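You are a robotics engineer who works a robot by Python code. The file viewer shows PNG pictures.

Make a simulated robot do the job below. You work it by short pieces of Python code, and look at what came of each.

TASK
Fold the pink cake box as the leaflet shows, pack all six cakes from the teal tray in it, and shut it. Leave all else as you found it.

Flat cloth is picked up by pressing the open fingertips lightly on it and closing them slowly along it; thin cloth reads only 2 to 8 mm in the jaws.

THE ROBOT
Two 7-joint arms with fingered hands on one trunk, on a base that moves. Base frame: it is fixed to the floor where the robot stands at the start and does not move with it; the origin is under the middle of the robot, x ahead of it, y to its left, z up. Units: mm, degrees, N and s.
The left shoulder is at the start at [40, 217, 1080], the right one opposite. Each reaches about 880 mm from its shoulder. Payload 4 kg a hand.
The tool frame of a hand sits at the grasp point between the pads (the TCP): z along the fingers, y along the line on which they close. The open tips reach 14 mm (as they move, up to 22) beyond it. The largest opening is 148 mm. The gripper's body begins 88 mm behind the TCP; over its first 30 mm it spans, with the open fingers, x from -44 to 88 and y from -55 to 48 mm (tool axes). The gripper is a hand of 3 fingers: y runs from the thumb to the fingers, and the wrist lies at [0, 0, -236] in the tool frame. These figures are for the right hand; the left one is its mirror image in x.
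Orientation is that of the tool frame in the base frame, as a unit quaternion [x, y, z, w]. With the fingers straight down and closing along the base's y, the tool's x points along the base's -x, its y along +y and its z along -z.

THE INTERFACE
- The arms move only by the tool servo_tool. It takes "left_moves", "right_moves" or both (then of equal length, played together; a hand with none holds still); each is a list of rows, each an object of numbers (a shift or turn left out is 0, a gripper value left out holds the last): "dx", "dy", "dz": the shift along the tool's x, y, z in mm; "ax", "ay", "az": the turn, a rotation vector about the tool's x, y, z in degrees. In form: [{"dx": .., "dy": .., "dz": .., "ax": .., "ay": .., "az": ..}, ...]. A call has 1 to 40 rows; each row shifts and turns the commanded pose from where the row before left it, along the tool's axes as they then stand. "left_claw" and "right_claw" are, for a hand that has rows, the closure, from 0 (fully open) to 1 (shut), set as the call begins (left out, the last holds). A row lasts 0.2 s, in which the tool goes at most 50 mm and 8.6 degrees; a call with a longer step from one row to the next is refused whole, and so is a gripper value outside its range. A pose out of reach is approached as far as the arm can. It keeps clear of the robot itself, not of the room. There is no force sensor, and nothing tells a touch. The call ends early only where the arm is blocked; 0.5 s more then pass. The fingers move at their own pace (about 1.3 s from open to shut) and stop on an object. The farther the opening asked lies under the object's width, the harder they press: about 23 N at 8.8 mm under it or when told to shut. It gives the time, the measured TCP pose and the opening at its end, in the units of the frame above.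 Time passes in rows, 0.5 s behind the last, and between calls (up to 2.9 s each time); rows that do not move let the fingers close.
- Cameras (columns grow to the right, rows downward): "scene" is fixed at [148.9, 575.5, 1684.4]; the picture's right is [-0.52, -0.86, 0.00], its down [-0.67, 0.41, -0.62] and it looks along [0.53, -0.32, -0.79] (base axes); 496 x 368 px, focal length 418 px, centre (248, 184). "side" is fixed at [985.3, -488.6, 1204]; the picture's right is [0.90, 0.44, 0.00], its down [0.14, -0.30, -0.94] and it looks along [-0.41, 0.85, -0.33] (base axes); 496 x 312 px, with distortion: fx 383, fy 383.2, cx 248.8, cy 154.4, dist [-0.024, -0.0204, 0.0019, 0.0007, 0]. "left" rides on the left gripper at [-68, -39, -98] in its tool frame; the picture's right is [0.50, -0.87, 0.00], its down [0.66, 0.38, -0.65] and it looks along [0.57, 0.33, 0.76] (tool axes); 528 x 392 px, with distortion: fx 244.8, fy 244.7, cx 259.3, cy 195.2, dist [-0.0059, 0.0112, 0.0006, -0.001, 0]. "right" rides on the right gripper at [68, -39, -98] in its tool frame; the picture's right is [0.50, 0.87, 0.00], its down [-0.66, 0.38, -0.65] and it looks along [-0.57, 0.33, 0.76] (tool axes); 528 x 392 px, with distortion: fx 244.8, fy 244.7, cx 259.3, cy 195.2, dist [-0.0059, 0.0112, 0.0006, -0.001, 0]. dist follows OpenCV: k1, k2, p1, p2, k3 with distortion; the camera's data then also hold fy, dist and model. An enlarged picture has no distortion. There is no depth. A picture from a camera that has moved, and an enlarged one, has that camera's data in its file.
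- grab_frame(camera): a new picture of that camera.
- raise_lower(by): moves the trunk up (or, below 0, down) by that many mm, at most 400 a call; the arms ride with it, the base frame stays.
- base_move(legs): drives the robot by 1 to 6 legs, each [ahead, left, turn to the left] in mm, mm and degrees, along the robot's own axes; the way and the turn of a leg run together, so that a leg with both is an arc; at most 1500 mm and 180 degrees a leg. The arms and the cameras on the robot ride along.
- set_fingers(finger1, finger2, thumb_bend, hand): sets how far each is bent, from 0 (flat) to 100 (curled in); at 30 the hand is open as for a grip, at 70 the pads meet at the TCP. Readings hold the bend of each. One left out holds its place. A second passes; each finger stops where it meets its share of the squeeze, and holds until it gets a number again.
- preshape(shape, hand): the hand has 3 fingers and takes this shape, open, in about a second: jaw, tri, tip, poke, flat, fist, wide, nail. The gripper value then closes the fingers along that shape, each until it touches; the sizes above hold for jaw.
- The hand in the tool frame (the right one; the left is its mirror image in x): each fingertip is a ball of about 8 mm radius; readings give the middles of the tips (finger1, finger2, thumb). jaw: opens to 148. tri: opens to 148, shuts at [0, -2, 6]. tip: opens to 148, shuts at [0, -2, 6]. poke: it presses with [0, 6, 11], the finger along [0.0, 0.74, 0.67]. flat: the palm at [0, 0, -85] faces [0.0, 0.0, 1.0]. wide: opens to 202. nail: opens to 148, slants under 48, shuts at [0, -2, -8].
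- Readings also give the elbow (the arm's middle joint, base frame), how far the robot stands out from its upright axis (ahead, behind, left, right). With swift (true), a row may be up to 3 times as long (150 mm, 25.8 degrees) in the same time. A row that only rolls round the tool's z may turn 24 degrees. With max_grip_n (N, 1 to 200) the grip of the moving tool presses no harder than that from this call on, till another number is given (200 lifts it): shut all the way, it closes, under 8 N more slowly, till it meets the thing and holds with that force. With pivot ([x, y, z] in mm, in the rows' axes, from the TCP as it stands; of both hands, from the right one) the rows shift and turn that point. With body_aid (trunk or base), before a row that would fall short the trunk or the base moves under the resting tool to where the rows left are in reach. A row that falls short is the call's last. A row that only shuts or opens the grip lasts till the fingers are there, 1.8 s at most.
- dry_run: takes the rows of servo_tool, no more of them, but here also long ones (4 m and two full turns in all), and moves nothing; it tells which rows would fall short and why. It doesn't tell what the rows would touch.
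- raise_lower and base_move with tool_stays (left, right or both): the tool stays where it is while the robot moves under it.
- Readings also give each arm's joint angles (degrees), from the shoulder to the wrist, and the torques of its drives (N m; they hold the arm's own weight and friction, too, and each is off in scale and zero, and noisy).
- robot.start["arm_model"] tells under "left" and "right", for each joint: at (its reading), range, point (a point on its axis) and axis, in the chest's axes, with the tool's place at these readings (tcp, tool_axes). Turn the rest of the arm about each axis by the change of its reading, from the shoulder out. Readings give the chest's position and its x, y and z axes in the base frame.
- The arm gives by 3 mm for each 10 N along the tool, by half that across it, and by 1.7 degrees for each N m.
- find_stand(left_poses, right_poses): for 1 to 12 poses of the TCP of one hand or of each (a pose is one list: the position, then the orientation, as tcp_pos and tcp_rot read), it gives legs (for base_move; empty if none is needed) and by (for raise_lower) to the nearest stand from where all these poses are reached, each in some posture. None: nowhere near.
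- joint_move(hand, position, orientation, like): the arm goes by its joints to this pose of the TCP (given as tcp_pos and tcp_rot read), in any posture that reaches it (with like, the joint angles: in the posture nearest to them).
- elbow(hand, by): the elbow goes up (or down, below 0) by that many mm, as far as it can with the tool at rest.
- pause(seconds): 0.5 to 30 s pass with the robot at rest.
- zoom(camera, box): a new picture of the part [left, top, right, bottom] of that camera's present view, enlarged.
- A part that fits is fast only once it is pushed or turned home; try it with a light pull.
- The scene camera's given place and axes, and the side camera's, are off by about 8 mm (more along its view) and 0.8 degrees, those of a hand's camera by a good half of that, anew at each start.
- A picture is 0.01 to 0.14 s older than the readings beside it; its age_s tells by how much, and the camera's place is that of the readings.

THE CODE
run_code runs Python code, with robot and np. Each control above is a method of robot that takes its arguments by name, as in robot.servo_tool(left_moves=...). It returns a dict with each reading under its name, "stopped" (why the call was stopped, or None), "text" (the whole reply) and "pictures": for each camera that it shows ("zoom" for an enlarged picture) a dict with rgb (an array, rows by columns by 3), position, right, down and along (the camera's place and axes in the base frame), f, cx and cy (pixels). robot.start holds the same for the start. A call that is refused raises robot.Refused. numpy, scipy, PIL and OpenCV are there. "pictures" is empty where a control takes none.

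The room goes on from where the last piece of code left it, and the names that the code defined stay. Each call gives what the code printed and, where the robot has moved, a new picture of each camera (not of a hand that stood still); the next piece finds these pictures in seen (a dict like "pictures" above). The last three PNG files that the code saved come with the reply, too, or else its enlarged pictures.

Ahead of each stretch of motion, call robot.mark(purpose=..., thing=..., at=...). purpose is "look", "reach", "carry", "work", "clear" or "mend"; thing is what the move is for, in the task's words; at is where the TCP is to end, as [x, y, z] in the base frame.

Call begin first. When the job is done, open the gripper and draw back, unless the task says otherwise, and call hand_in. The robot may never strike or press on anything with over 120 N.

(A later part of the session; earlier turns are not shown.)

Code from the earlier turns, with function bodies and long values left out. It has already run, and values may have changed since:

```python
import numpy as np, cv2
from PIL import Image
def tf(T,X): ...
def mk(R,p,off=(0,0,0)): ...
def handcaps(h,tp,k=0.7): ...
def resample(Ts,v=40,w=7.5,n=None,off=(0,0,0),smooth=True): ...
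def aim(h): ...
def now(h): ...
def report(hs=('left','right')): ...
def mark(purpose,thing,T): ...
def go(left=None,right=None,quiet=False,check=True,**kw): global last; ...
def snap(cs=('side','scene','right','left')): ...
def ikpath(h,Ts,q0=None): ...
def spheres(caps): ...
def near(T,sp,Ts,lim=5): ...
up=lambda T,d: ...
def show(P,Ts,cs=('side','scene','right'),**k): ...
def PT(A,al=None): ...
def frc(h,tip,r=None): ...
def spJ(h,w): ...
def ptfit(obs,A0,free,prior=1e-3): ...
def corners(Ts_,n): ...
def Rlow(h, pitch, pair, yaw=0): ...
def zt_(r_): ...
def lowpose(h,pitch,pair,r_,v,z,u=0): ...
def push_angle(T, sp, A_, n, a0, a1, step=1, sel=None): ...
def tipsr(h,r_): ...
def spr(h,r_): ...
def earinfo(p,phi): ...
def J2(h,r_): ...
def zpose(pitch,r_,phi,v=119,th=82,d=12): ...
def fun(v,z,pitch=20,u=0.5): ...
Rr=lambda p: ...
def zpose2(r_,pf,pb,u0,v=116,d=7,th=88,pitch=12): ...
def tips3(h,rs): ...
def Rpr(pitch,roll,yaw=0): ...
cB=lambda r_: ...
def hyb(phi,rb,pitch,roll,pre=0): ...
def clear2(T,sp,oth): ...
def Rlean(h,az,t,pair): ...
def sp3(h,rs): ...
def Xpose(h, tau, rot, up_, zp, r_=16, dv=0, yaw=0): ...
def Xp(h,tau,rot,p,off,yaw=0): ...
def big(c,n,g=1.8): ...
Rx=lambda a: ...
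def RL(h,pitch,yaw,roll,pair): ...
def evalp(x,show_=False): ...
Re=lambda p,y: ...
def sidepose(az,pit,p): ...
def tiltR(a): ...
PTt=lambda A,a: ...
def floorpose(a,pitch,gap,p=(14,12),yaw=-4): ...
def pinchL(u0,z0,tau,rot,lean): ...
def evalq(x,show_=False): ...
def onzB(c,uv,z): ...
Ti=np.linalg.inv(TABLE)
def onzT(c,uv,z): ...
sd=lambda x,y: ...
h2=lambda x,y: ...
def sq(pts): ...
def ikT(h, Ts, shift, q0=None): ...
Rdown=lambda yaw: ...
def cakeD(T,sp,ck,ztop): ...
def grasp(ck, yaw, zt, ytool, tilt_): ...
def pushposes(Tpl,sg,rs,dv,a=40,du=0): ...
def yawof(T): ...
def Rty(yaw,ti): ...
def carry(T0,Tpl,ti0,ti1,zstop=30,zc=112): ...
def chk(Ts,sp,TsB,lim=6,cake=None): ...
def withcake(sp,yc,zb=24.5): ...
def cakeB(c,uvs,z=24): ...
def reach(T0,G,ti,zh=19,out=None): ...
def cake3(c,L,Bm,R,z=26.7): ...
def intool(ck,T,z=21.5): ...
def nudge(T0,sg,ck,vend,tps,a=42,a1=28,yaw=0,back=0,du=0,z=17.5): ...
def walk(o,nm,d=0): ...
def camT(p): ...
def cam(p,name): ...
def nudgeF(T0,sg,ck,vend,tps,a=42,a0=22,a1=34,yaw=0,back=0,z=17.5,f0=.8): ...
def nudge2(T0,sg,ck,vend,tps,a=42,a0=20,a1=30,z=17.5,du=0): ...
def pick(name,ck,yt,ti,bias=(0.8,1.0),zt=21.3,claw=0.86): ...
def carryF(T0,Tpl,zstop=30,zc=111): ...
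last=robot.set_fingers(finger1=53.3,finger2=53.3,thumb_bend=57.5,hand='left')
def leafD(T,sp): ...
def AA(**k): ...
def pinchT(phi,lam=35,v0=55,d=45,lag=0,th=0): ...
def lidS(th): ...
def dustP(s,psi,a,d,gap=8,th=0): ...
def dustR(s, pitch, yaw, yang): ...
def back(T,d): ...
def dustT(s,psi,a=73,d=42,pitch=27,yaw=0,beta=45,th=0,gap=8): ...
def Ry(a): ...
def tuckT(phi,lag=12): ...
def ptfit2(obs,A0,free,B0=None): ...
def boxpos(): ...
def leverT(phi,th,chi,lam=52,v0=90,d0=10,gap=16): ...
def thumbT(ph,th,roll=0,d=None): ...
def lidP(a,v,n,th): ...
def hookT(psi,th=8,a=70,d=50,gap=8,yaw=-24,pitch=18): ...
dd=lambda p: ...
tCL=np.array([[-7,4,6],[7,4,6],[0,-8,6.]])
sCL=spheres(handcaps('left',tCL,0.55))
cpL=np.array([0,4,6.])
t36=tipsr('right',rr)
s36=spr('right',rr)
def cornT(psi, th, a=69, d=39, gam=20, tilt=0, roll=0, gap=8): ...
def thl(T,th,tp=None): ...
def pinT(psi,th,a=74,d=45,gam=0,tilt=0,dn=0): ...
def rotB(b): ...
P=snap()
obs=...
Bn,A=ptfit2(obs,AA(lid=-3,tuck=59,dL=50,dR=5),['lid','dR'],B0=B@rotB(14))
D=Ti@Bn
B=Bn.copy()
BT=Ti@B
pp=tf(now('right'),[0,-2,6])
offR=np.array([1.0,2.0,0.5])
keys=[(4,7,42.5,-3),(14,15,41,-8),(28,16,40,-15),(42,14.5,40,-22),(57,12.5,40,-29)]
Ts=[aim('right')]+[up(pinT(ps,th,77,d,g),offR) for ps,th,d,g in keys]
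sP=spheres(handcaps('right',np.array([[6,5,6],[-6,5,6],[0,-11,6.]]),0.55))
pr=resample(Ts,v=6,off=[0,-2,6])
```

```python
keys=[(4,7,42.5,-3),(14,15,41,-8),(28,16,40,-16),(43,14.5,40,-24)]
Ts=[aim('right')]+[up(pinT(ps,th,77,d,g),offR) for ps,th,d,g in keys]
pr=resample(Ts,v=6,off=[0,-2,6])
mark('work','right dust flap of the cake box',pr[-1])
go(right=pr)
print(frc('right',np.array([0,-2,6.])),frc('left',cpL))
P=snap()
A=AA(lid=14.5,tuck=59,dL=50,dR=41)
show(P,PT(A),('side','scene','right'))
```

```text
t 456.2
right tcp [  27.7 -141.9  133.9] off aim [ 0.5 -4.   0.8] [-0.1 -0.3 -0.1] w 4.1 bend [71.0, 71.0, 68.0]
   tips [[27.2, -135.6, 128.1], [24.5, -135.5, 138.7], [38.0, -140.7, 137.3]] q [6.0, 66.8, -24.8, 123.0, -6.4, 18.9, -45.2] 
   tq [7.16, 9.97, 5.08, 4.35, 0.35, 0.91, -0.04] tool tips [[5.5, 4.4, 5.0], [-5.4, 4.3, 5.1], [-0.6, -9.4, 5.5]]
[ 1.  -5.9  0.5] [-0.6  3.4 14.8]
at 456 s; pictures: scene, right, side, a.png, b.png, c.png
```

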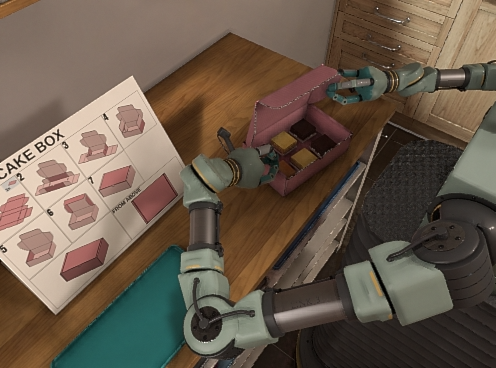

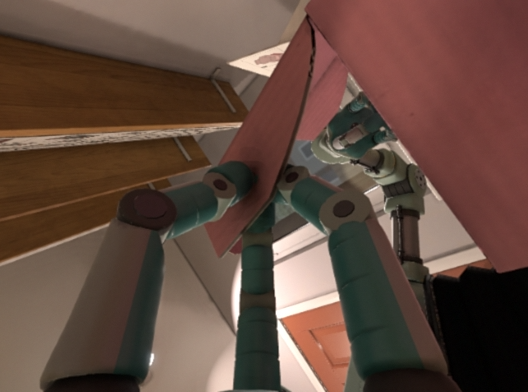

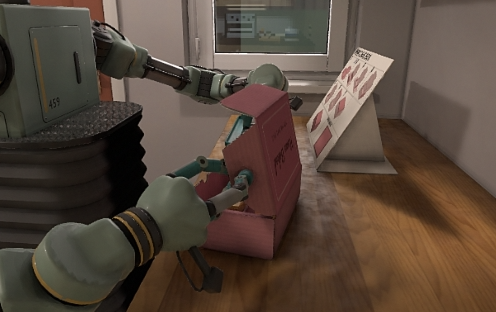

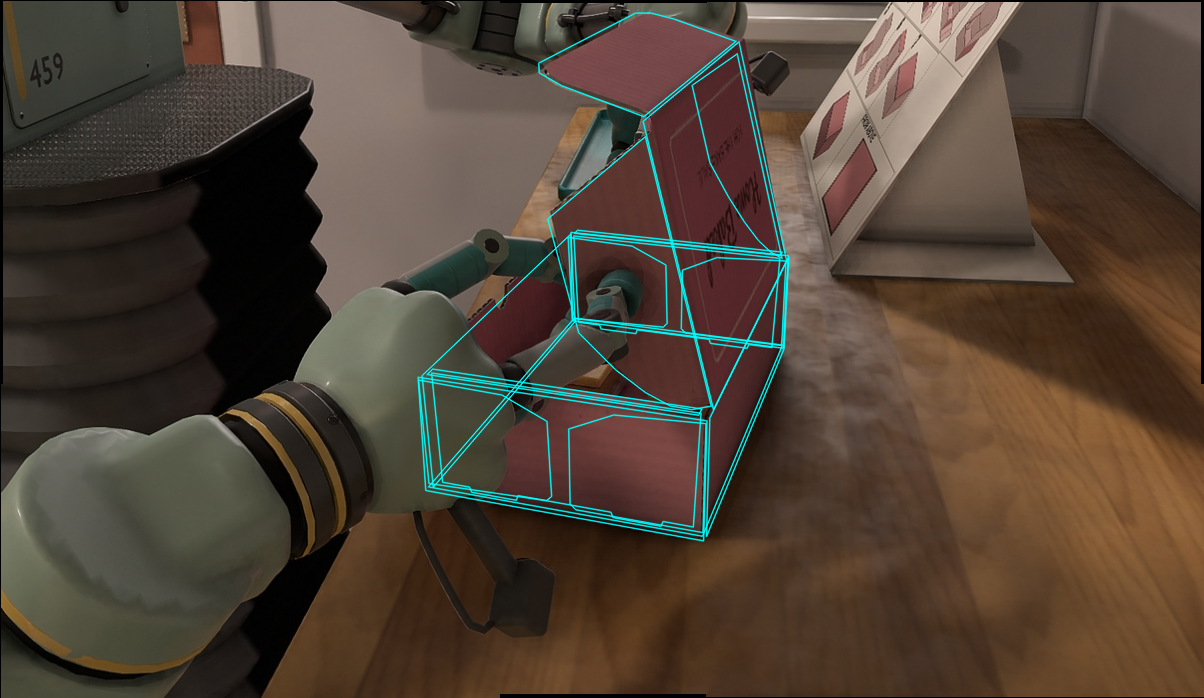

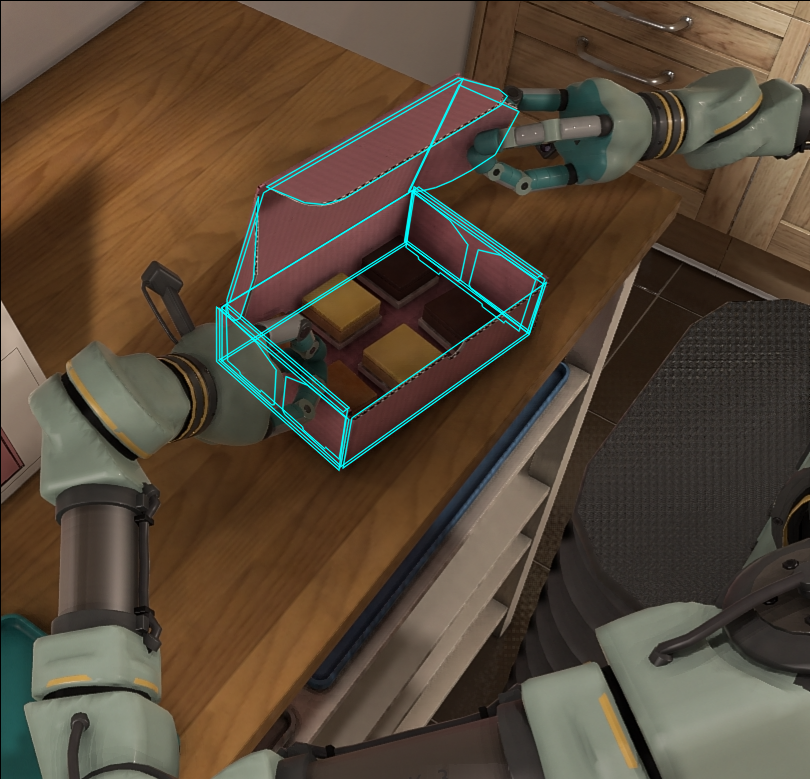

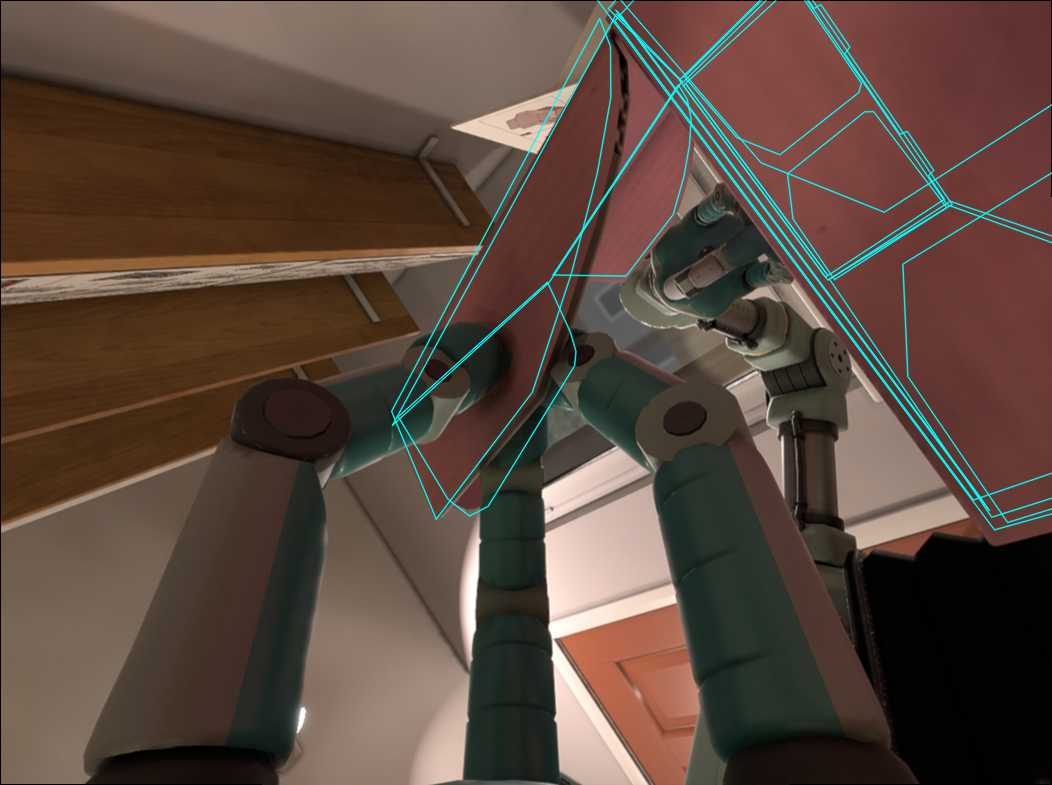

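```python
t28=tipsr('right',28); s28=spr('right',28)
def thT(psi,th,a=78,d=43,gam=0,gap=8): return mk(pinT(psi,th,a,d,gam)[:3,:3],dustP(-1,psi,a,d,gap,th),t28[2])
print(tf(np.linalg.inv(PT(A)['dR']),tf(now('right'),np.array(last['right_fingertips'][2])))-[143.5,-106,0])
offR=np.array([0,2.5,0.])
keys=[(42,14.5,44,-22),(58,14,42,-16),(75,12,40.5,-9),(90,11,39.5,-4),(106,10.5,39,0)]
Ts=[aim('right')]+[up(thT(ps,th,78,d,g),offR) for ps,th,d,g in keys]
for (ps,th,d,g),T in zip(keys,Ts[1:]): print(ps,tf(T,t28).round(0).tolist(),near(up(T,-offR),s28,PT(AA(lid=th,tuck=59,dL=50,dR=ps)),10))
pr=resample(Ts,v=[9,7,7,7,7],off=t28[2]); print(len(pr)); print(ikpath('right',pr[::2]+pr[-1:]))
```

```text
[ 78.5  -38.66  -9.99]
42 [[3.0, -127.0, 103.0], [-9.0, -127.0, 150.0], [35.0, -143.0, 136.0]] {('f2t', 'dR'): -0.0}
58 [[-6.0, -122.0, 101.0], [-18.0, -122.0, 148.0], [27.0, -134.0, 134.0]] {('f2t', 'dR'): -0.0}
75 [[-12.0, -117.0, 102.0], [-22.0, -117.0, 150.0], [24.0, -123.0, 135.0]] {('f2t', 'dR'): -0.0}
90 [[-14.0, -110.0, 103.0], [-23.0, -110.0, 151.0], [22.0, -113.0, 135.0]] {('f2t', 'dR'): -0.0}
106 [[-15.0, -102.0, 104.0], [-23.0, -102.0, 152.0], [22.0, -102.0, 135.0]] {('f2m', 'dR'): 8.5, ('f2t', 'dR'): -0.0}
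10
[[  8.  66. -27. 122.  -7.  18. -44.   0.]
 [  5.  67. -26. 124.  -7.  19. -46.   0.]
 [ 12.  69. -32. 122. -12.  26. -43.   0.]
 [ 23.  70. -42. 118. -21.  35. -34.   0.]
 [ 31.  68. -47. 115. -27.  42. -29.   0.]
 [ 34.  67. -49. 113. -30.  44. -28.   0.]]
at 456 s; pictures: none, as the robot has not moved
```

```python
pr=resample(Ts,v=[8,6.5,6.5,6.5,6.5],off=t28[2])
mark('work','right dust flap of the cake box',pr[-1])
go(right=pr,right_claw=1-2*(28-8)/148)
print(frc('right',t28[2]),frc('left',cpL))
P=snap()
A=AA(lid=10.5,tuck=59,dL=50,dR=104)
show(P,PT(A),('side','scene','right'))
```

```text
t 458.8
right tcp [  -4.2 -110.9  129.9] off aim [ 1.  -3.1 -0.4] [-0.1 -0.3  0.1] w 39.9 bend [59.0, 59.0, 60.0]
   tips [[-13.5, -104.9, 103.4], [-22.5, -105.3, 152.1], [20.9, -106.0, 134.5]] q [33.0, 68.0, -48.4, 113.7, -28.8, 44.9, -29.3] 
   tq [10.4, 8.8, 5.53, 1.94, 0.55, 0.24, -0.04] tool tips [[24.3, 14.1, 6.1], [-25.2, 13.8, 5.6], [0.2, -25.5, 4.9]]
[-0.5 -2.7  1.4] [-0.1  2.3 14.5]
at 459 s; pictures: scene, right, side, a.png, b.png, c.png
```

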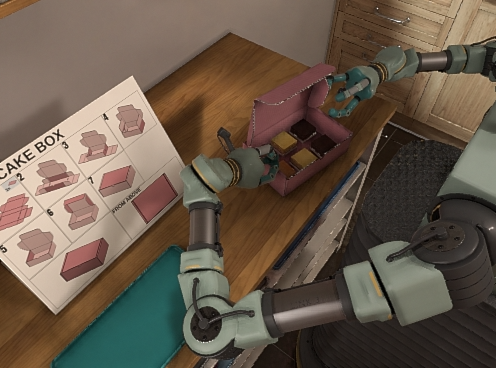

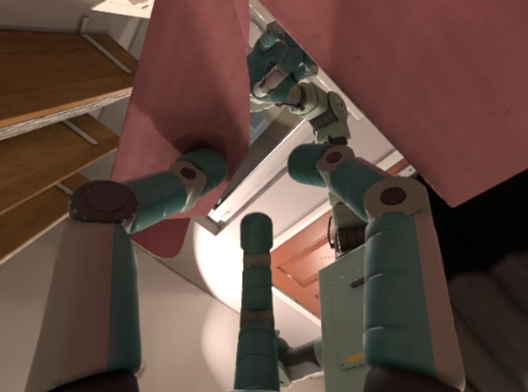

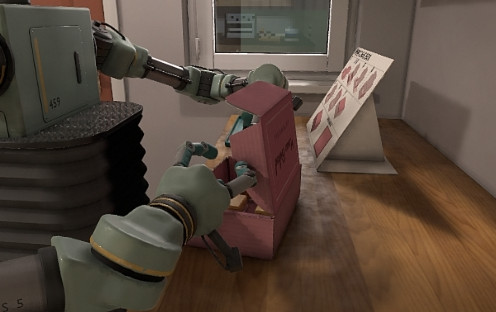

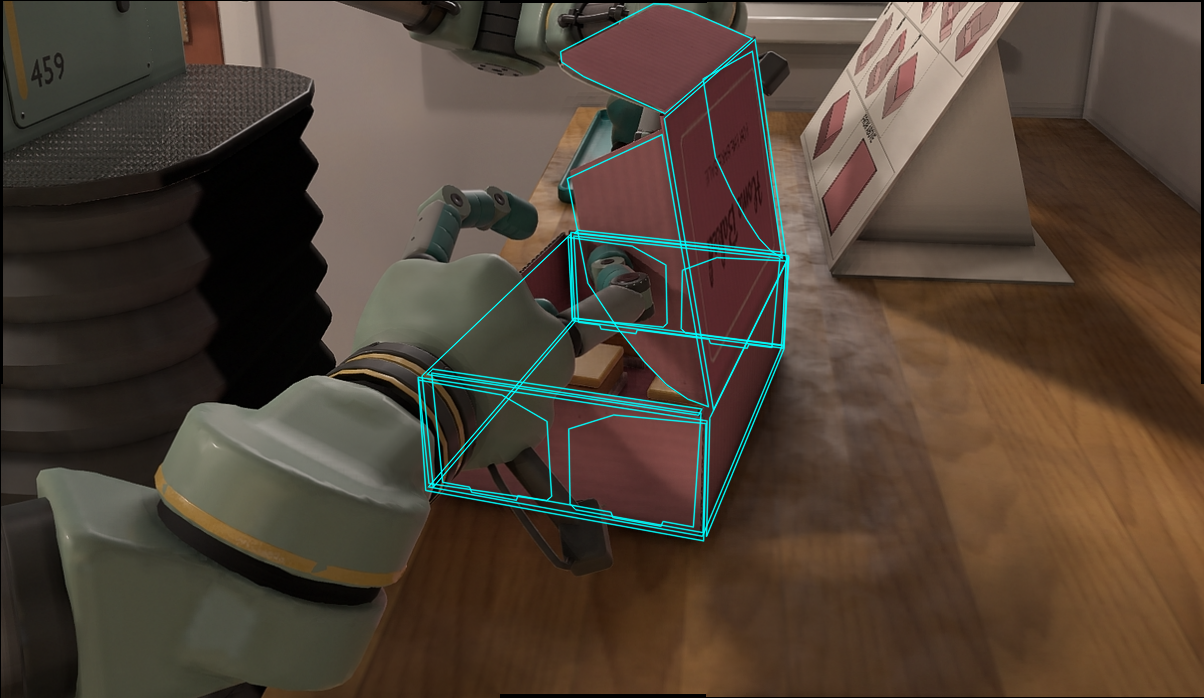

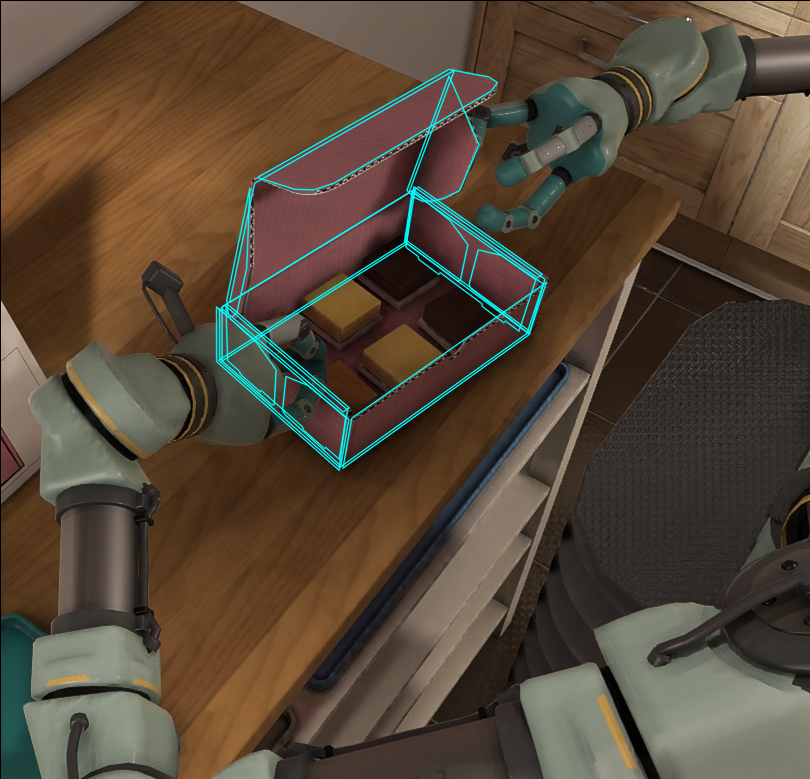

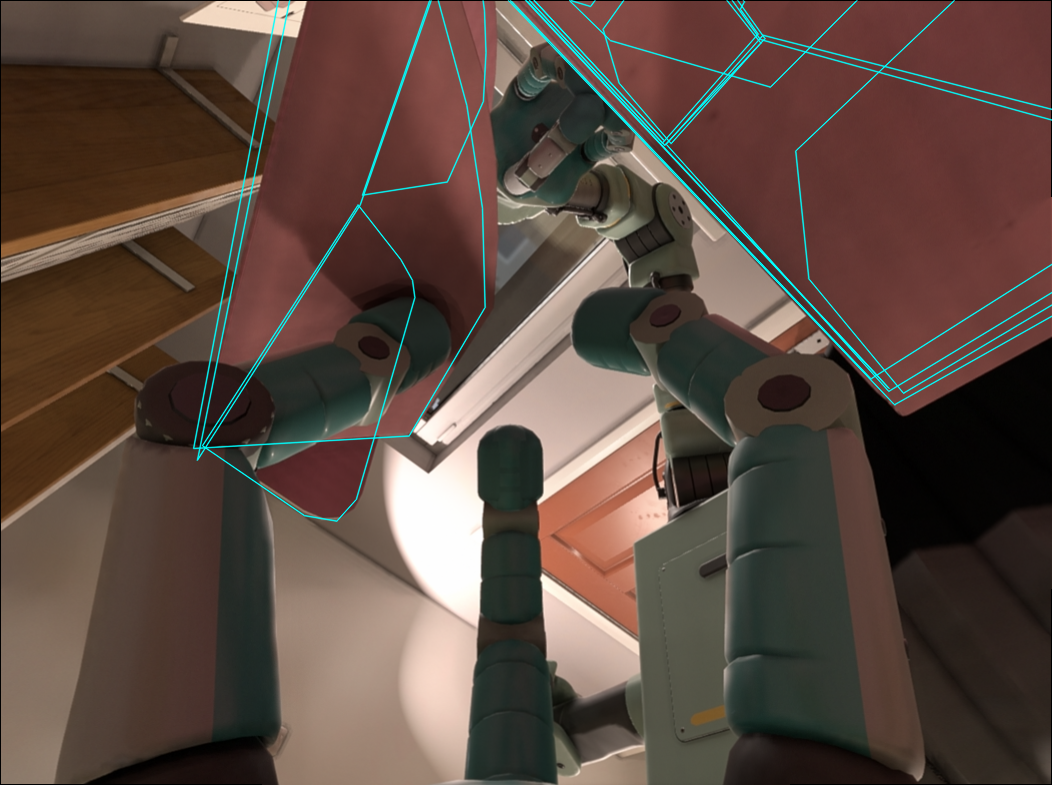

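```python
def lfT(psi,th,a=78,d=43,gap=8,pitch=27,yaw=-10): return mk(dustR(1,pitch,yaw,270),dustP(1,psi,a,d,gap,th),tCL[2])
R0_=aim('right'); L0_=aim('left')
hovR=cornT(52,10,69,42,22,-2,0,gap=13); hovL=lfT(52,10,78,44,13)
RB=[R0_,up(R0_,[1,-28,0]),mk(cornT(52,10,69,42,6)[:3,:3],R0_[:3,3]+[8,-58,3]),mk(cornT(52,10,69,42,15)[:3,:3],hovR[:3,3]+[-18,-26,-12]),hovR]
pr=resample(RB,v=[11,15,18,14]); n=len(pr)-1
LB=[L0_,up(L0_,[0,3,26]),mk(hovL[:3,:3],[0,156,122]),up(hovL,[-2,10,0]),hovL]
pl=[L0_]*3+resample(LB,v=[14,25,20,10],n=n-3); print(len(pl),len(pr))
TsA=PT(AA(lid=10,tuck=59,dL=52,dR=52))
for Tl,Tr in zip(pl,pr): print(Tl[:3,3].round(0),chk([Tl],sCL,TsA,6) if Tl[2,3]>80 else '',leafD(Tl,sCL),'|',tf(Tr,t36[2]).round(0),near(Tr,s36,TsA,6))
print(ikpath('right',pr[::2]+pr[-1:])); print(ikpath('left',pl[::2]+pl[-1:]))
for psi,th in [(75,10),(100,11),(100,20),(100,30),(100,44)]:
    Tl=lfT(psi,th); Tr=cornT(psi,th,69,39,20,-2)
    TsA=PT(AA(lid=th,tuck=59,dL=psi,dR=psi))
    print(psi,th,tf(Tl,tCL[2]).round(0),near(Tl,sCL,TsA,8),leafD(Tl,sCL),thl(Tr,th),near(Tr,s36,TsA,6)); print(ikpath('left',[Tl]),ikpath('right',[Tr]))
```

```text
11 11
[-24. 114.  68.]  (123, 'cam') | [  30. -102.  137.] {('f2m', 'dR'): -9.7, ('f2t', 'dR'): -6.1}
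[-24. 114.  68.]  (123, 'cam') | [  30. -111.  137.] {('f2m', 'dR'): -7.8, ('f2t', 'dR'): -9.2}
[-24. 114.  68.]  (123, 'cam') | [  31. -121.  137.] {('f2m', 'dR'): 0.5, ('f2t', 'dR'): -9.5}
[-24. 114.  68.]  (123, 'cam') | [  31. -132.  137.] {('f2t', 'dR'): -8.3}
[-24. 115.  82.] {('f1t', 'eFL'): 3.7, ('f0m', 'oL'): 4.5, ('f0t', 'oL'): -0.4, ('f1m', 'oL'): 1.6, ('f1t', 'oL'): -0.3, ('f0m', 'sL'): 4.5, ('f0t', 'sL'): -0.7, ('f1m', 'sL'): 1.6, ('f1t', 'sL'): -0.7, ('f0t', 'iL'): -0.4, ('f1t', 'iL'): -0.6} (129, 'cam') | [  33. -147.  138.] {('f2t', 'dR'): 4.4}
[-24. 117.  95.] {} (134, 'cam') | [  37. -156.  139.] {}
[-16. 135. 109.] {} (127, 'cam') | [  49. -156.  145.] {}
[ -2. 155. 121.] {} (115, 'cam') | [  65. -155.  155.] {}
[ 18. 161. 130.] {('f2m', 'dL'): 5.7, ('f2t', 'dL'): 1.2} (101, 'cam') | [  74. -151.  161.] {}
[ 34. 163. 134.] {} (90, 'cam') | [  81. -140.  166.] {}
[ 36. 153. 134.] {('f1t', 'dL'): 2.4, ('f2t', 'dL'): 5.0} (91, 'cam') | [  85. -124.  169.] {('f0t', 'dR'): 5.0}
[[ 34.  67. -49. 113. -29.  45. -28.   0.]
 [ 32.  69. -47. 112. -28.  48. -31.   0.]
 [ 33.  71. -47. 107. -30.  59. -35.   0.]
 [ 41.  67. -50.  97. -38.  74. -34.   0.]
 [ 51.  61. -53.  85. -47.  90. -36.   0.]
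 [ 57.  54. -56.  78. -52.  98. -37.   0.]
 [ 57.  54. -56.  78. -52.  98. -37.   0.]]
[[ 56.  44. -58. 103. -85.  72. -75.   0.]
 [ 56.  44. -58. 103. -85.  72. -75.   0.]
 [ 57.  45. -58. 103. -85.  72. -74.   0.]
 [ 59.  47. -56. 102. -82.  74. -74.   0.]
 [ 62.  45. -55.  93. -80.  78. -79.   0.]
 [ 64.  42. -55.  90. -81.  79. -80.   0.]
 [ 64.  42. -55.  90. -81.  79. -80.   0.]]
75 10 [ 24. 126. 136.] {('f0t', 'dL'): 7.4, ('f1t', 'dL'): 1.5, ('f2m', 'dL'): 4.5, ('f2t', 'dL'): -0.0} (107, 'cam') [[69.0, -125.0, -37.0], [131.0, -127.0, -36.0], [100.0, -108.0, 14.0]] {('f0t', 'dR'): -0.0, ('f1t', 'dR'): 2.8}
[[ 63.  43. -55.  95. -82.  76. -75.   0.]] [[ 56.  56. -58.  84. -47.  89. -34.   0.]]
100 11 [ 18. 108. 134.] {('f0t', 'dL'): 5.8, ('f1t', 'dL'): 5.8, ('f2m', 'dL'): 3.6, ('f2t', 'dL'): -0.0} (120, 'cam') [[69.0, -109.0, -42.0], [131.0, -111.0, -41.0], [100.0, -91.0, 10.0]] {('f2t', 'lid'): 1.6, ('f0t', 'dR'): -0.0, ('f1t', 'dR'): 2.4}
[[ 62.  42. -56.  98. -83.  73. -71.   0.]] [[ 56.  55. -58.  87. -46.  85. -32.   0.]]
100 20 [  8. 108. 124.] {('f0t', 'dL'): 6.2, ('f1t', 'dL'): 6.0, ('f2m', 'dL'): 3.1, ('f2t', 'dL'): 0.0} (122, 'cam') [[69.0, -109.0, -42.0], [131.0, -111.0, -41.0], [100.0, -91.0, 10.0]] {('f2t', 'lid'): 1.6, ('f0t', 'dR'): -0.0, ('f1t', 'dR'): 2.4}
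[[ 60.  43. -55. 100. -84.  72. -70.   0.]] [[ 54.  57. -57.  92. -48.  81. -37.   0.]]
100 30 [ -1. 108. 112.] {('f0t', 'dL'): 6.5, ('f1t', 'dL'): 6.2, ('f2m', 'dL'): 2.6, ('f2t', 'dL'): 0.0} (123, 'cam') [[69.0, -109.0, -42.0], [131.0, -111.0, -41.0], [100.0, -91.0, 10.0]] {('f2t', 'lid'): 1.6, ('f0t', 'dR'): -0.0, ('f1t', 'dR'): 2.4}
[[ 58.  44. -55. 102. -84.  70. -70.   0.]] [[ 52.  59. -56.  97. -50.  77. -43.   0.]]
100 44 [-10. 108.  92.] {('f0t', 'dL'): 7.0, ('f1t', 'dL'): 6.4, ('f2m', 'dL'): 1.9, ('f2t', 'dL'): 0.0, ('f0t', 'oL'): 4.9, ('f1m', 'oL'): 5.6, ('f1t', 'oL'): 4.9, ('f0t', 'sL'): 4.8, ('f1m', 'sL'): 5.6, ('f1t', 'sL'): 4.8, ('f0t', 'iL'): 5.5, ('f1t', 'iL'): 5.0} (120, 'cam') [[69.0, -109.0, -42.0], [131.0, -111.0, -41.0], [100.0, -91.0, 10.0]] {('f2t', 'lid'): 1.6, ('f0t', 'dR'): -0.0, ('f1t', 'dR'): 2.4, ('f0m', 'oR'): 3.8, ('f0t', 'oR'): 5.8, ('f0m', 'sR'): 3.8, ('f0t', 'sR'): 5.8}
[[ 55.  45. -56. 103. -84.  68. -71.   0.]] [[ 49.  62. -55. 103. -53.  70. -51.   0.]]
at 459 s; pictures: none, as the robot has not moved
```

```python
hovL=lfT(52,10,78,44,13,pitch=26)
LB=[L0_,up(L0_,[0,3,26]),mk(hovL[:3,:3],[-2,163,120]),up(hovL,[-6,17,0]),hovL]
RB[-1]=up(hovR,[-1,1.5,0])
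pr=resample(RB,v=[11,15,18,14],n=11); n=len(pr)-1
pl=[L0_]*3+resample(LB,v=[14,25,20,10],n=n-3); print(len(pl),len(pr))
print(chk(pl[6:],sCL,PT(AA(lid=10,tuck=59,dL=52,dR=52)),6))
mark('reach','both dust flaps of the cake box',pr[-1])
go(left=pl,right=pr,right_claw=1-2*(36-8)/148)
P=snap()
A=AA(lid=9.5,tuck=59,dL=52,dR=52)
show(P,PT(A),('side','scene','left'))
```

```text
12 12
{('f1t', 'dL'): 2.3, ('f2t', 'dL'): 5.0}
t 461.7
left tcp [ 35.3 152.6 131.5] off aim [-0.3 -0.7 -2.3] [-0.2  0.2  0. ] w 0.0 bend [71.0, 71.0, 70.0]
   tips [[41.2, 148.5, 128.3], [30.8, 147.8, 128.6], [37.0, 142.9, 135.6]] q [63.0, 43.1, -54.6, 91.8, -80.3, 77.9, -78.8] 
   tq [15.6, 2.92, 6.76, 1.81, 0.57, -0.13, -0.02] tool tips [[-5.1, 0.6, 6.0], [5.3, 0.9, 4.8], [0.0, -8.0, 7.1]]
right tcp [  51.8 -144.3  163.7] off aim [-1.1 -2.7  0.1] [-0.1 -0.   0.4] w 56.8 bend [55.0, 55.0, 55.0]
   tips [[37.9, -145.2, 129.8], [27.3, -146.6, 190.7], [81.3, -125.3, 168.9]] q [55.2, 54.9, -53.4, 80.1, -52.5, 98.1, -35.9] 
   tq [16.0, 6.19, 6.02, 1.24, 1.08, 0.42, -0.16] tool tips [[31.2, 18.4, 5.6], [-30.6, 18.8, 6.3], [0.2, -35.0, 6.1]]
at 462 s; pictures: scene, right, left, side, a.png, b.png, c.png
```

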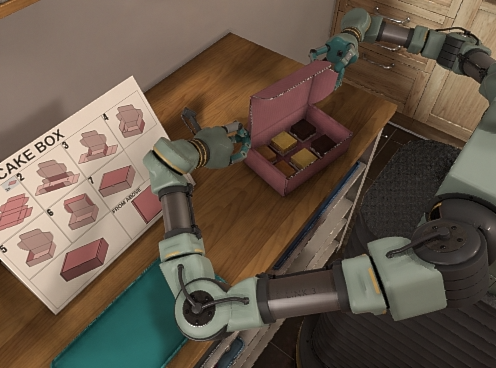

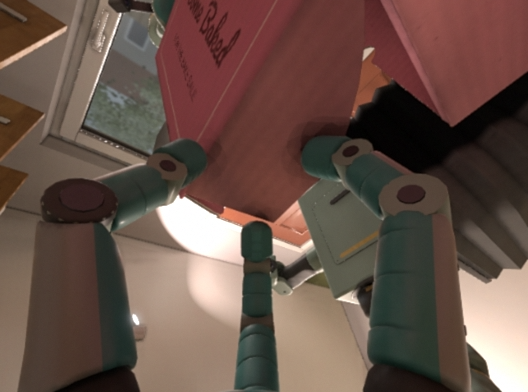

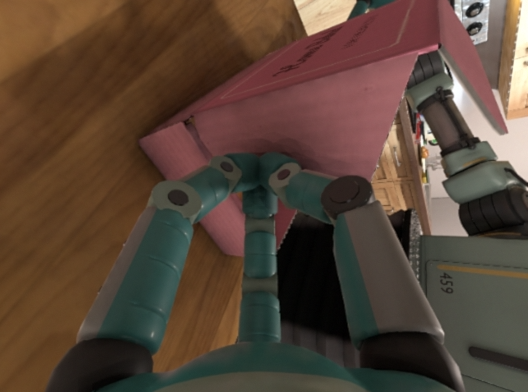

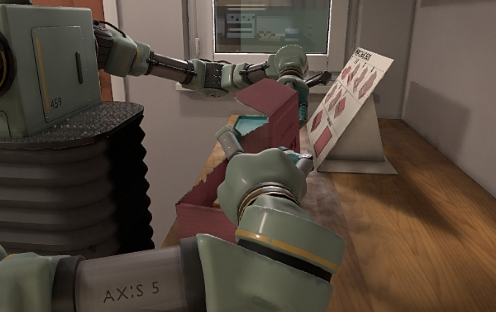

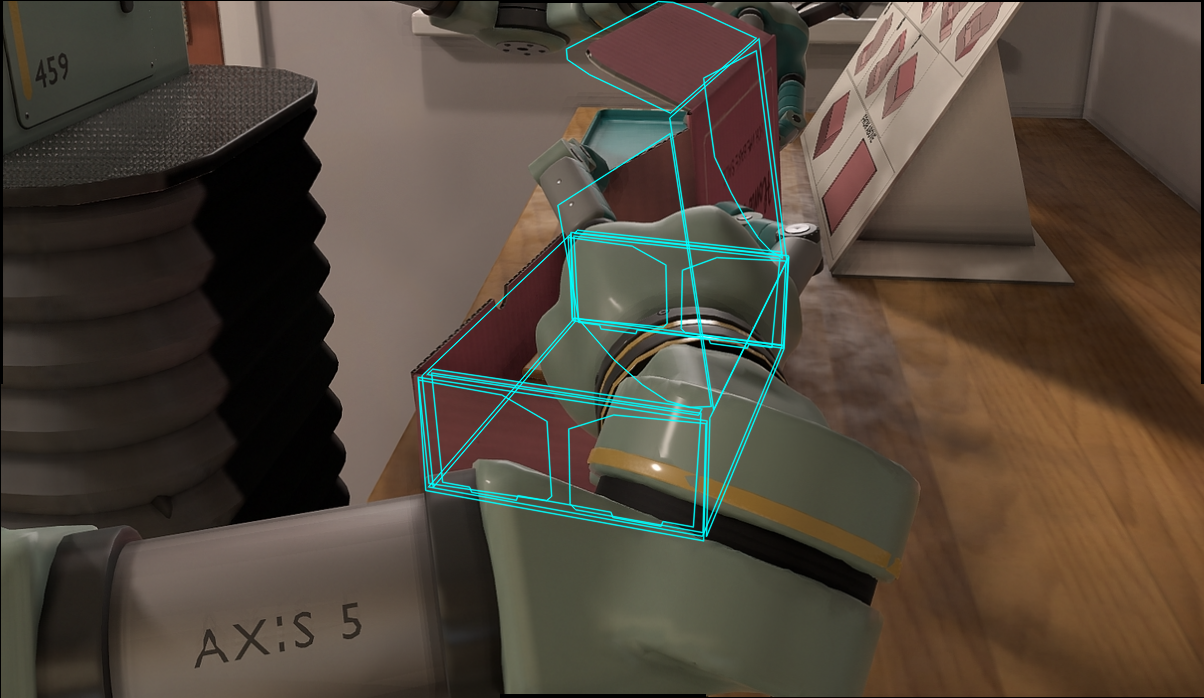

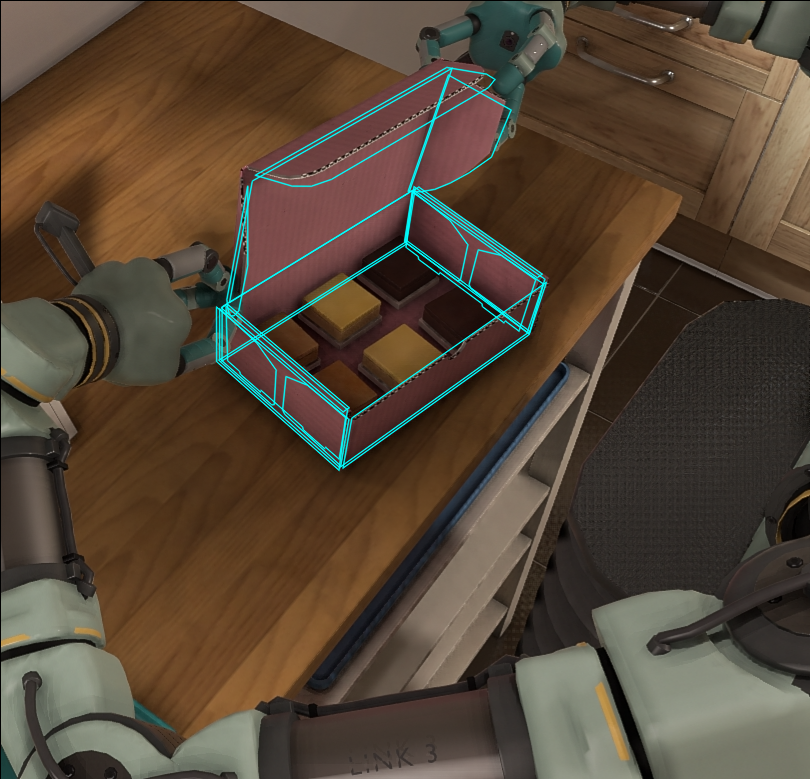

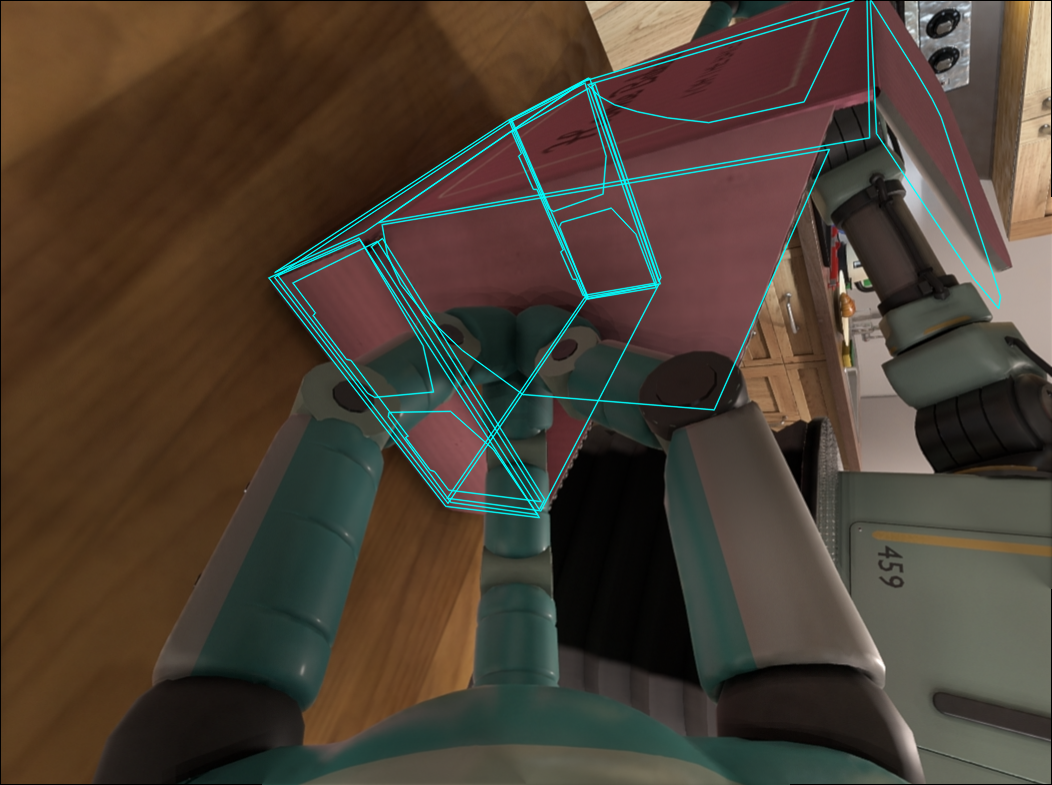

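```python
oL=np.array([0,-1,1.5]); oR=np.array([0.5,3.2,0])
keys=[(56,7,79,44,76,42),(72,9,80,43,76,41),(88,10,80,43,76,41),(101,12,80,43,76,41),(101,20,78,43,74,41)]
LT=[aim('left')]+[up(lfT(ps,th,aL_,dL_,pitch=26),oL) for ps,th,aL_,dL_,aR_,dR_ in keys]
RT_=[aim('right')]+[up(cornT(ps,th,aR_,dR_,20,-2),oR) for ps,th,aL_,dL_,aR_,dR_ in keys]
def seg(Ts,ns,off):
    out=[Ts[0]]
    for a,b,k in zip(Ts,Ts[1:],ns): out+=resample([a,b],v=1e3,w=1e3,n=k,off=off)[1:]
    return out
ns=[1,2,2,2,2]
pl=seg(LT,ns,tCL[2]); pr=seg(RT_,ns,t36[0])
for a,b in zip(pl,pr): print(tf(a,tCL[2]).round(0),tf(b,t36[0]).round(0),tf(b,t36[2]).round(0))
mark('work','dust flaps and lid of the cake box',pr[-1])
go(left=pl,right=pr)
print(frc('left',tCL[2]),frc('right',t36[0]))
P=snap()
A=AA(lid=19,tuck=59,dL=100,dR=100)
show(P,PT(A),('left','scene','right'))
```

```text
[ 37. 145. 138.] [  39. -142.  130.] [  84. -123.  169.]
[ 35. 137. 142.] [  38. -134.  138.] [  85. -117.  175.]
[ 31. 132. 141.] [  33. -129.  137.] [  80. -112.  175.]
[ 26. 127. 141.] [  29. -125.  135.] [  75. -107.  174.]
[ 23. 122. 140.] [  26. -119.  135.] [  71. -102.  174.]
[ 20. 116. 139.] [  23. -114.  134.] [ 68. -96. 173.]
[ 18. 111. 138.] [  21. -109.  133.] [ 66. -92. 173.]
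[ 16. 106. 137.] [  20. -104.  132.] [ 63. -87. 173.]
[ 12. 106. 131.] [  16. -104.  126.] [ 56. -87. 170.]
[  8. 106. 126.] [  12. -104.  121.] [ 49. -87. 168.]
t 464.2
left tcp [  4.6 112.6 120.6] off aim [-1.8 -2.3 -0.6] [-0.2  0.2  0. ] w 0.0 bend [71.0, 71.0, 70.0]
   tips [[10.2, 109.3, 116.6], [0.4, 108.2, 117.3], [6.4, 104.7, 124.7]] q [59.6, 43.5, -54.6, 102.2, -83.0, 70.4, -68.9] 
   tq [14.64, 3.5, 6.97, 1.85, 0.48, -0.28, -0.01] tool tips [[-5.0, 1.7, 5.6], [4.9, 1.4, 4.7], [-0.4, -7.2, 5.5]]
right tcp [  20.4 -108.   156.5] off aim [ 1.2 -3.2 -0.3] [ 0.2 -0.4  0.1] w 57.7 bend [55.0, 55.0, 54.0]
   tips [[11.9, -107.8, 120.6], [-8.5, -109.7, 178.6], [52.2, -89.3, 168.1]] q [51.7, 57.1, -52.3, 94.2, -50.0, 81.2, -34.9] 
   tq [12.93, 6.23, 6.15, 2.17, 0.55, 0.25, -0.18] tool tips [[30.9, 19.2, 6.1], [-30.6, 18.8, 6.3], [0.5, -38.2, 6.0]]
[-0.5  1.  -0.5] [ 1.  -1.2  1.9]
at 464 s; pictures: scene, right, left, side, a.png, b.png, c.png
```

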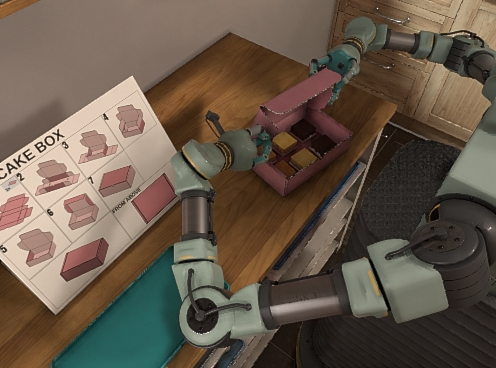

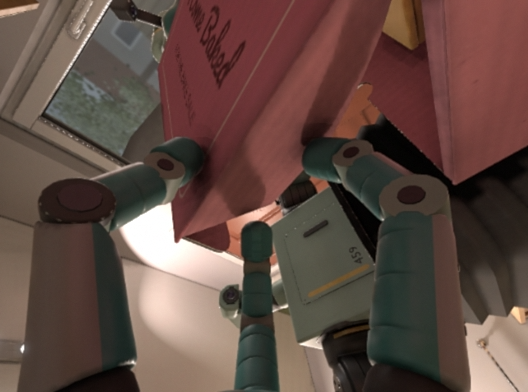

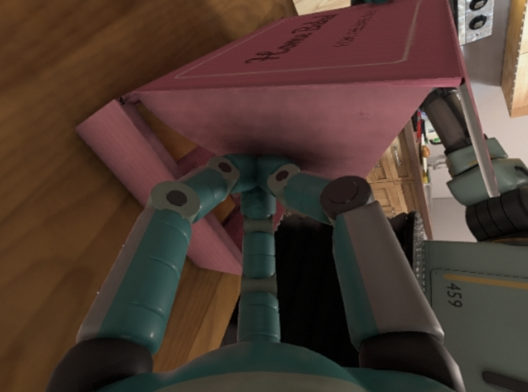

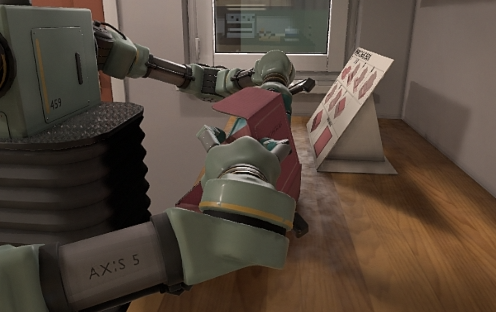

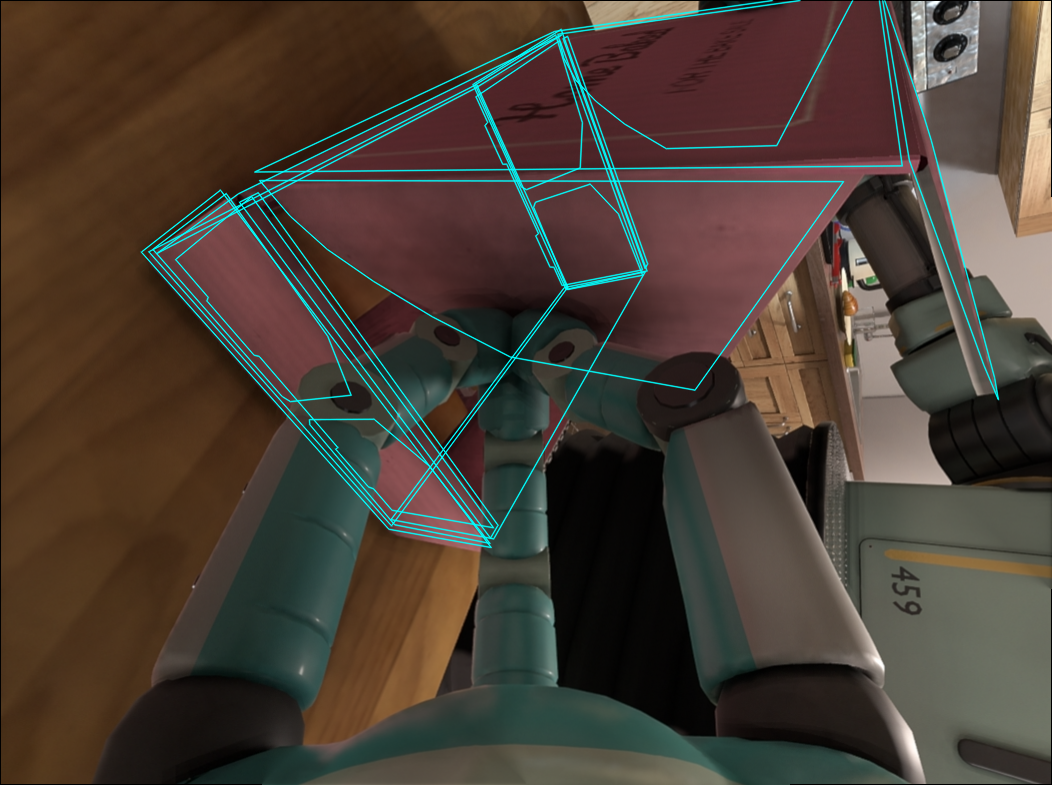

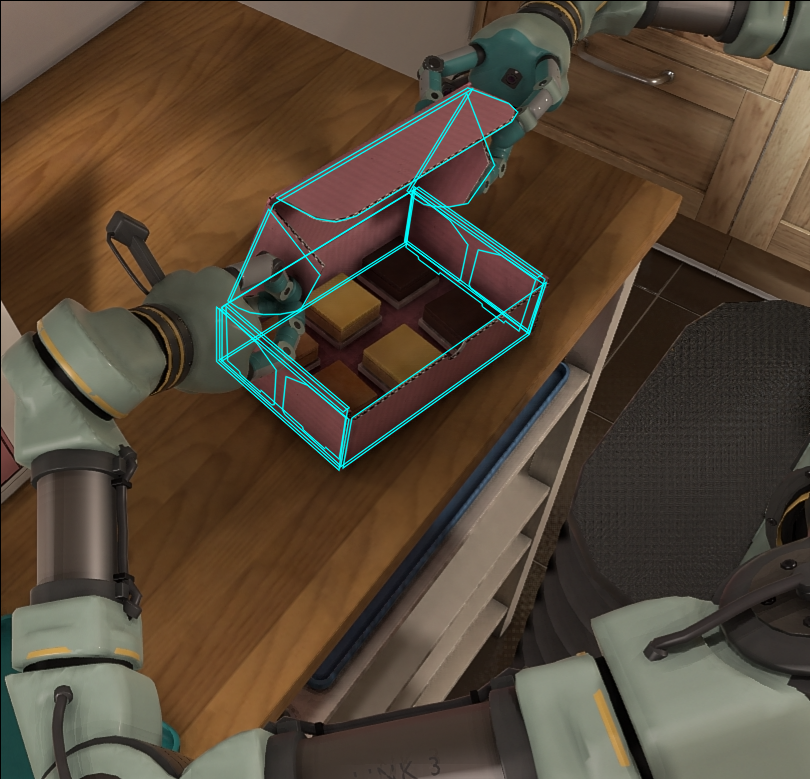

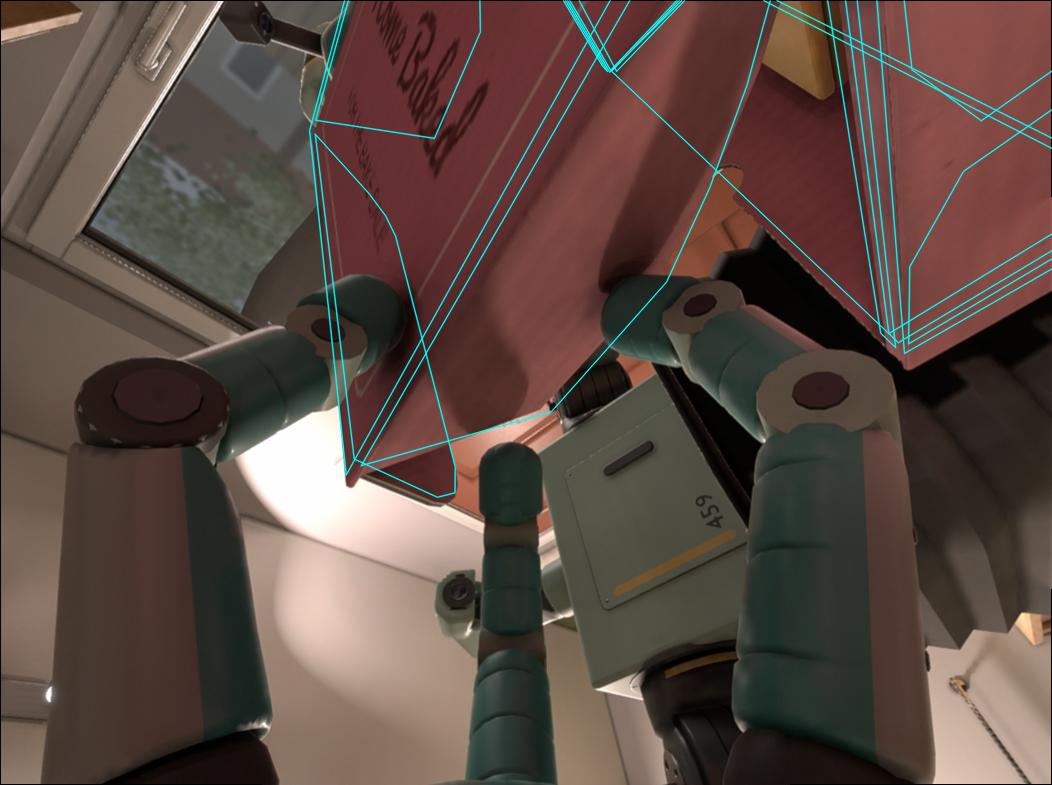

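```python
oL=np.array([1,0.5,1.5]); oR=np.array([0,3.2,0])
keys=[(101,32,77,43,72,40.5),(100,45,77,42,71,40)]
LT=[aim('left')]+[up(lfT(ps,th-1.5,aL_,dL_,pitch=26),oL) for ps,th,aL_,dL_,aR_,dR_ in keys]
RT_=[aim('right')]+[up(cornT(ps,th,aR_,dR_,20,-1),oR) for ps,th,aL_,dL_,aR_,dR_ in keys]
ns=[3,3]
pl=seg(LT,ns,tCL[2]); pr=seg(RT_,ns,t36[0])
TsA=PT(AA(lid=44,tuck=59,dL=100,dR=100))
print(near(up(pl[-1],-oL),sCL,TsA,6),near(up(pr[-1],-oR),s36,TsA,6))
mark('work','dust flaps and lid of the cake box',pr[-1])
go(left=pl,right=pr)
print(frc('left',tCL[2]),frc('right',t36[0]))
P=snap()
A=AA(lid=43,tuck=59,dL=101,dR=100)
show(P,PT(A),('left','scene','right'))
```

```text
{('f2m', 'dL'): 2.1, ('f2t', 'dL'): -0.1, ('f0t', 'oL'): 5.5, ('f1m', 'oL'): 5.8, ('f1t', 'oL'): 5.4, ('f0t', 'sL'): 5.4, ('f1m', 'sL'): 5.8, ('f1t', 'sL'): 5.4, ('f1t', 'iL'): 5.6} {('f2t', 'lid'): -1.4, ('f0t', 'dR'): 0.2, ('f1t', 'dR'): 2.9, ('f0m', 'oR'): 3.6, ('f0t', 'oR'): 5.6, ('f0m', 'sR'): 3.6, ('f0t', 'sR'): 5.6}
t 466.1
left tcp [ -9.2 115.8  90.1] off aim [-0.5 -1.6  0.9] [-0.2  0.2  0. ] w 0.0 bend [71.0, 71.0, 70.0]
   tips [[-3.6, 112.4, 86.1], [-13.4, 111.3, 86.8], [-7.4, 107.9, 94.2]] q [55.2, 45.0, -54.9, 104.0, -83.2, 68.0, -70.9] 
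   tq [13.57, 4.16, 6.52, 2.49, 0.62, -0.36, -0.1] tool tips [[-5.0, 1.7, 5.6], [4.9, 1.4, 4.7], [-0.4, -7.2, 5.5]]
right tcp [ -12.3 -106.   123.5] off aim [-0.7 -0.8  0.8] [0.2 0.1 0.1] w 56.2 bend [55.0, 55.0, 55.0]
   tips [[-2.9, -106.2, 88.2], [-47.9, -107.1, 131.4], [10.7, -87.8, 145.3]] q [45.3, 62.2, -49.2, 106.9, -56.2, 69.0, -48.0] 
   tq [11.05, 7.63, 5.35, 1.84, 0.48, 0.12, -0.15] tool tips [[31.8, 17.2, 5.4], [-30.6, 18.8, 6.3], [1.0, -36.0, 6.3]]
[-0.3  1.8 -0.2] [ 0.7 -0.9  2.8]
at 466 s; pictures: scene, right, left, side, a.png, b.png, c.png
```

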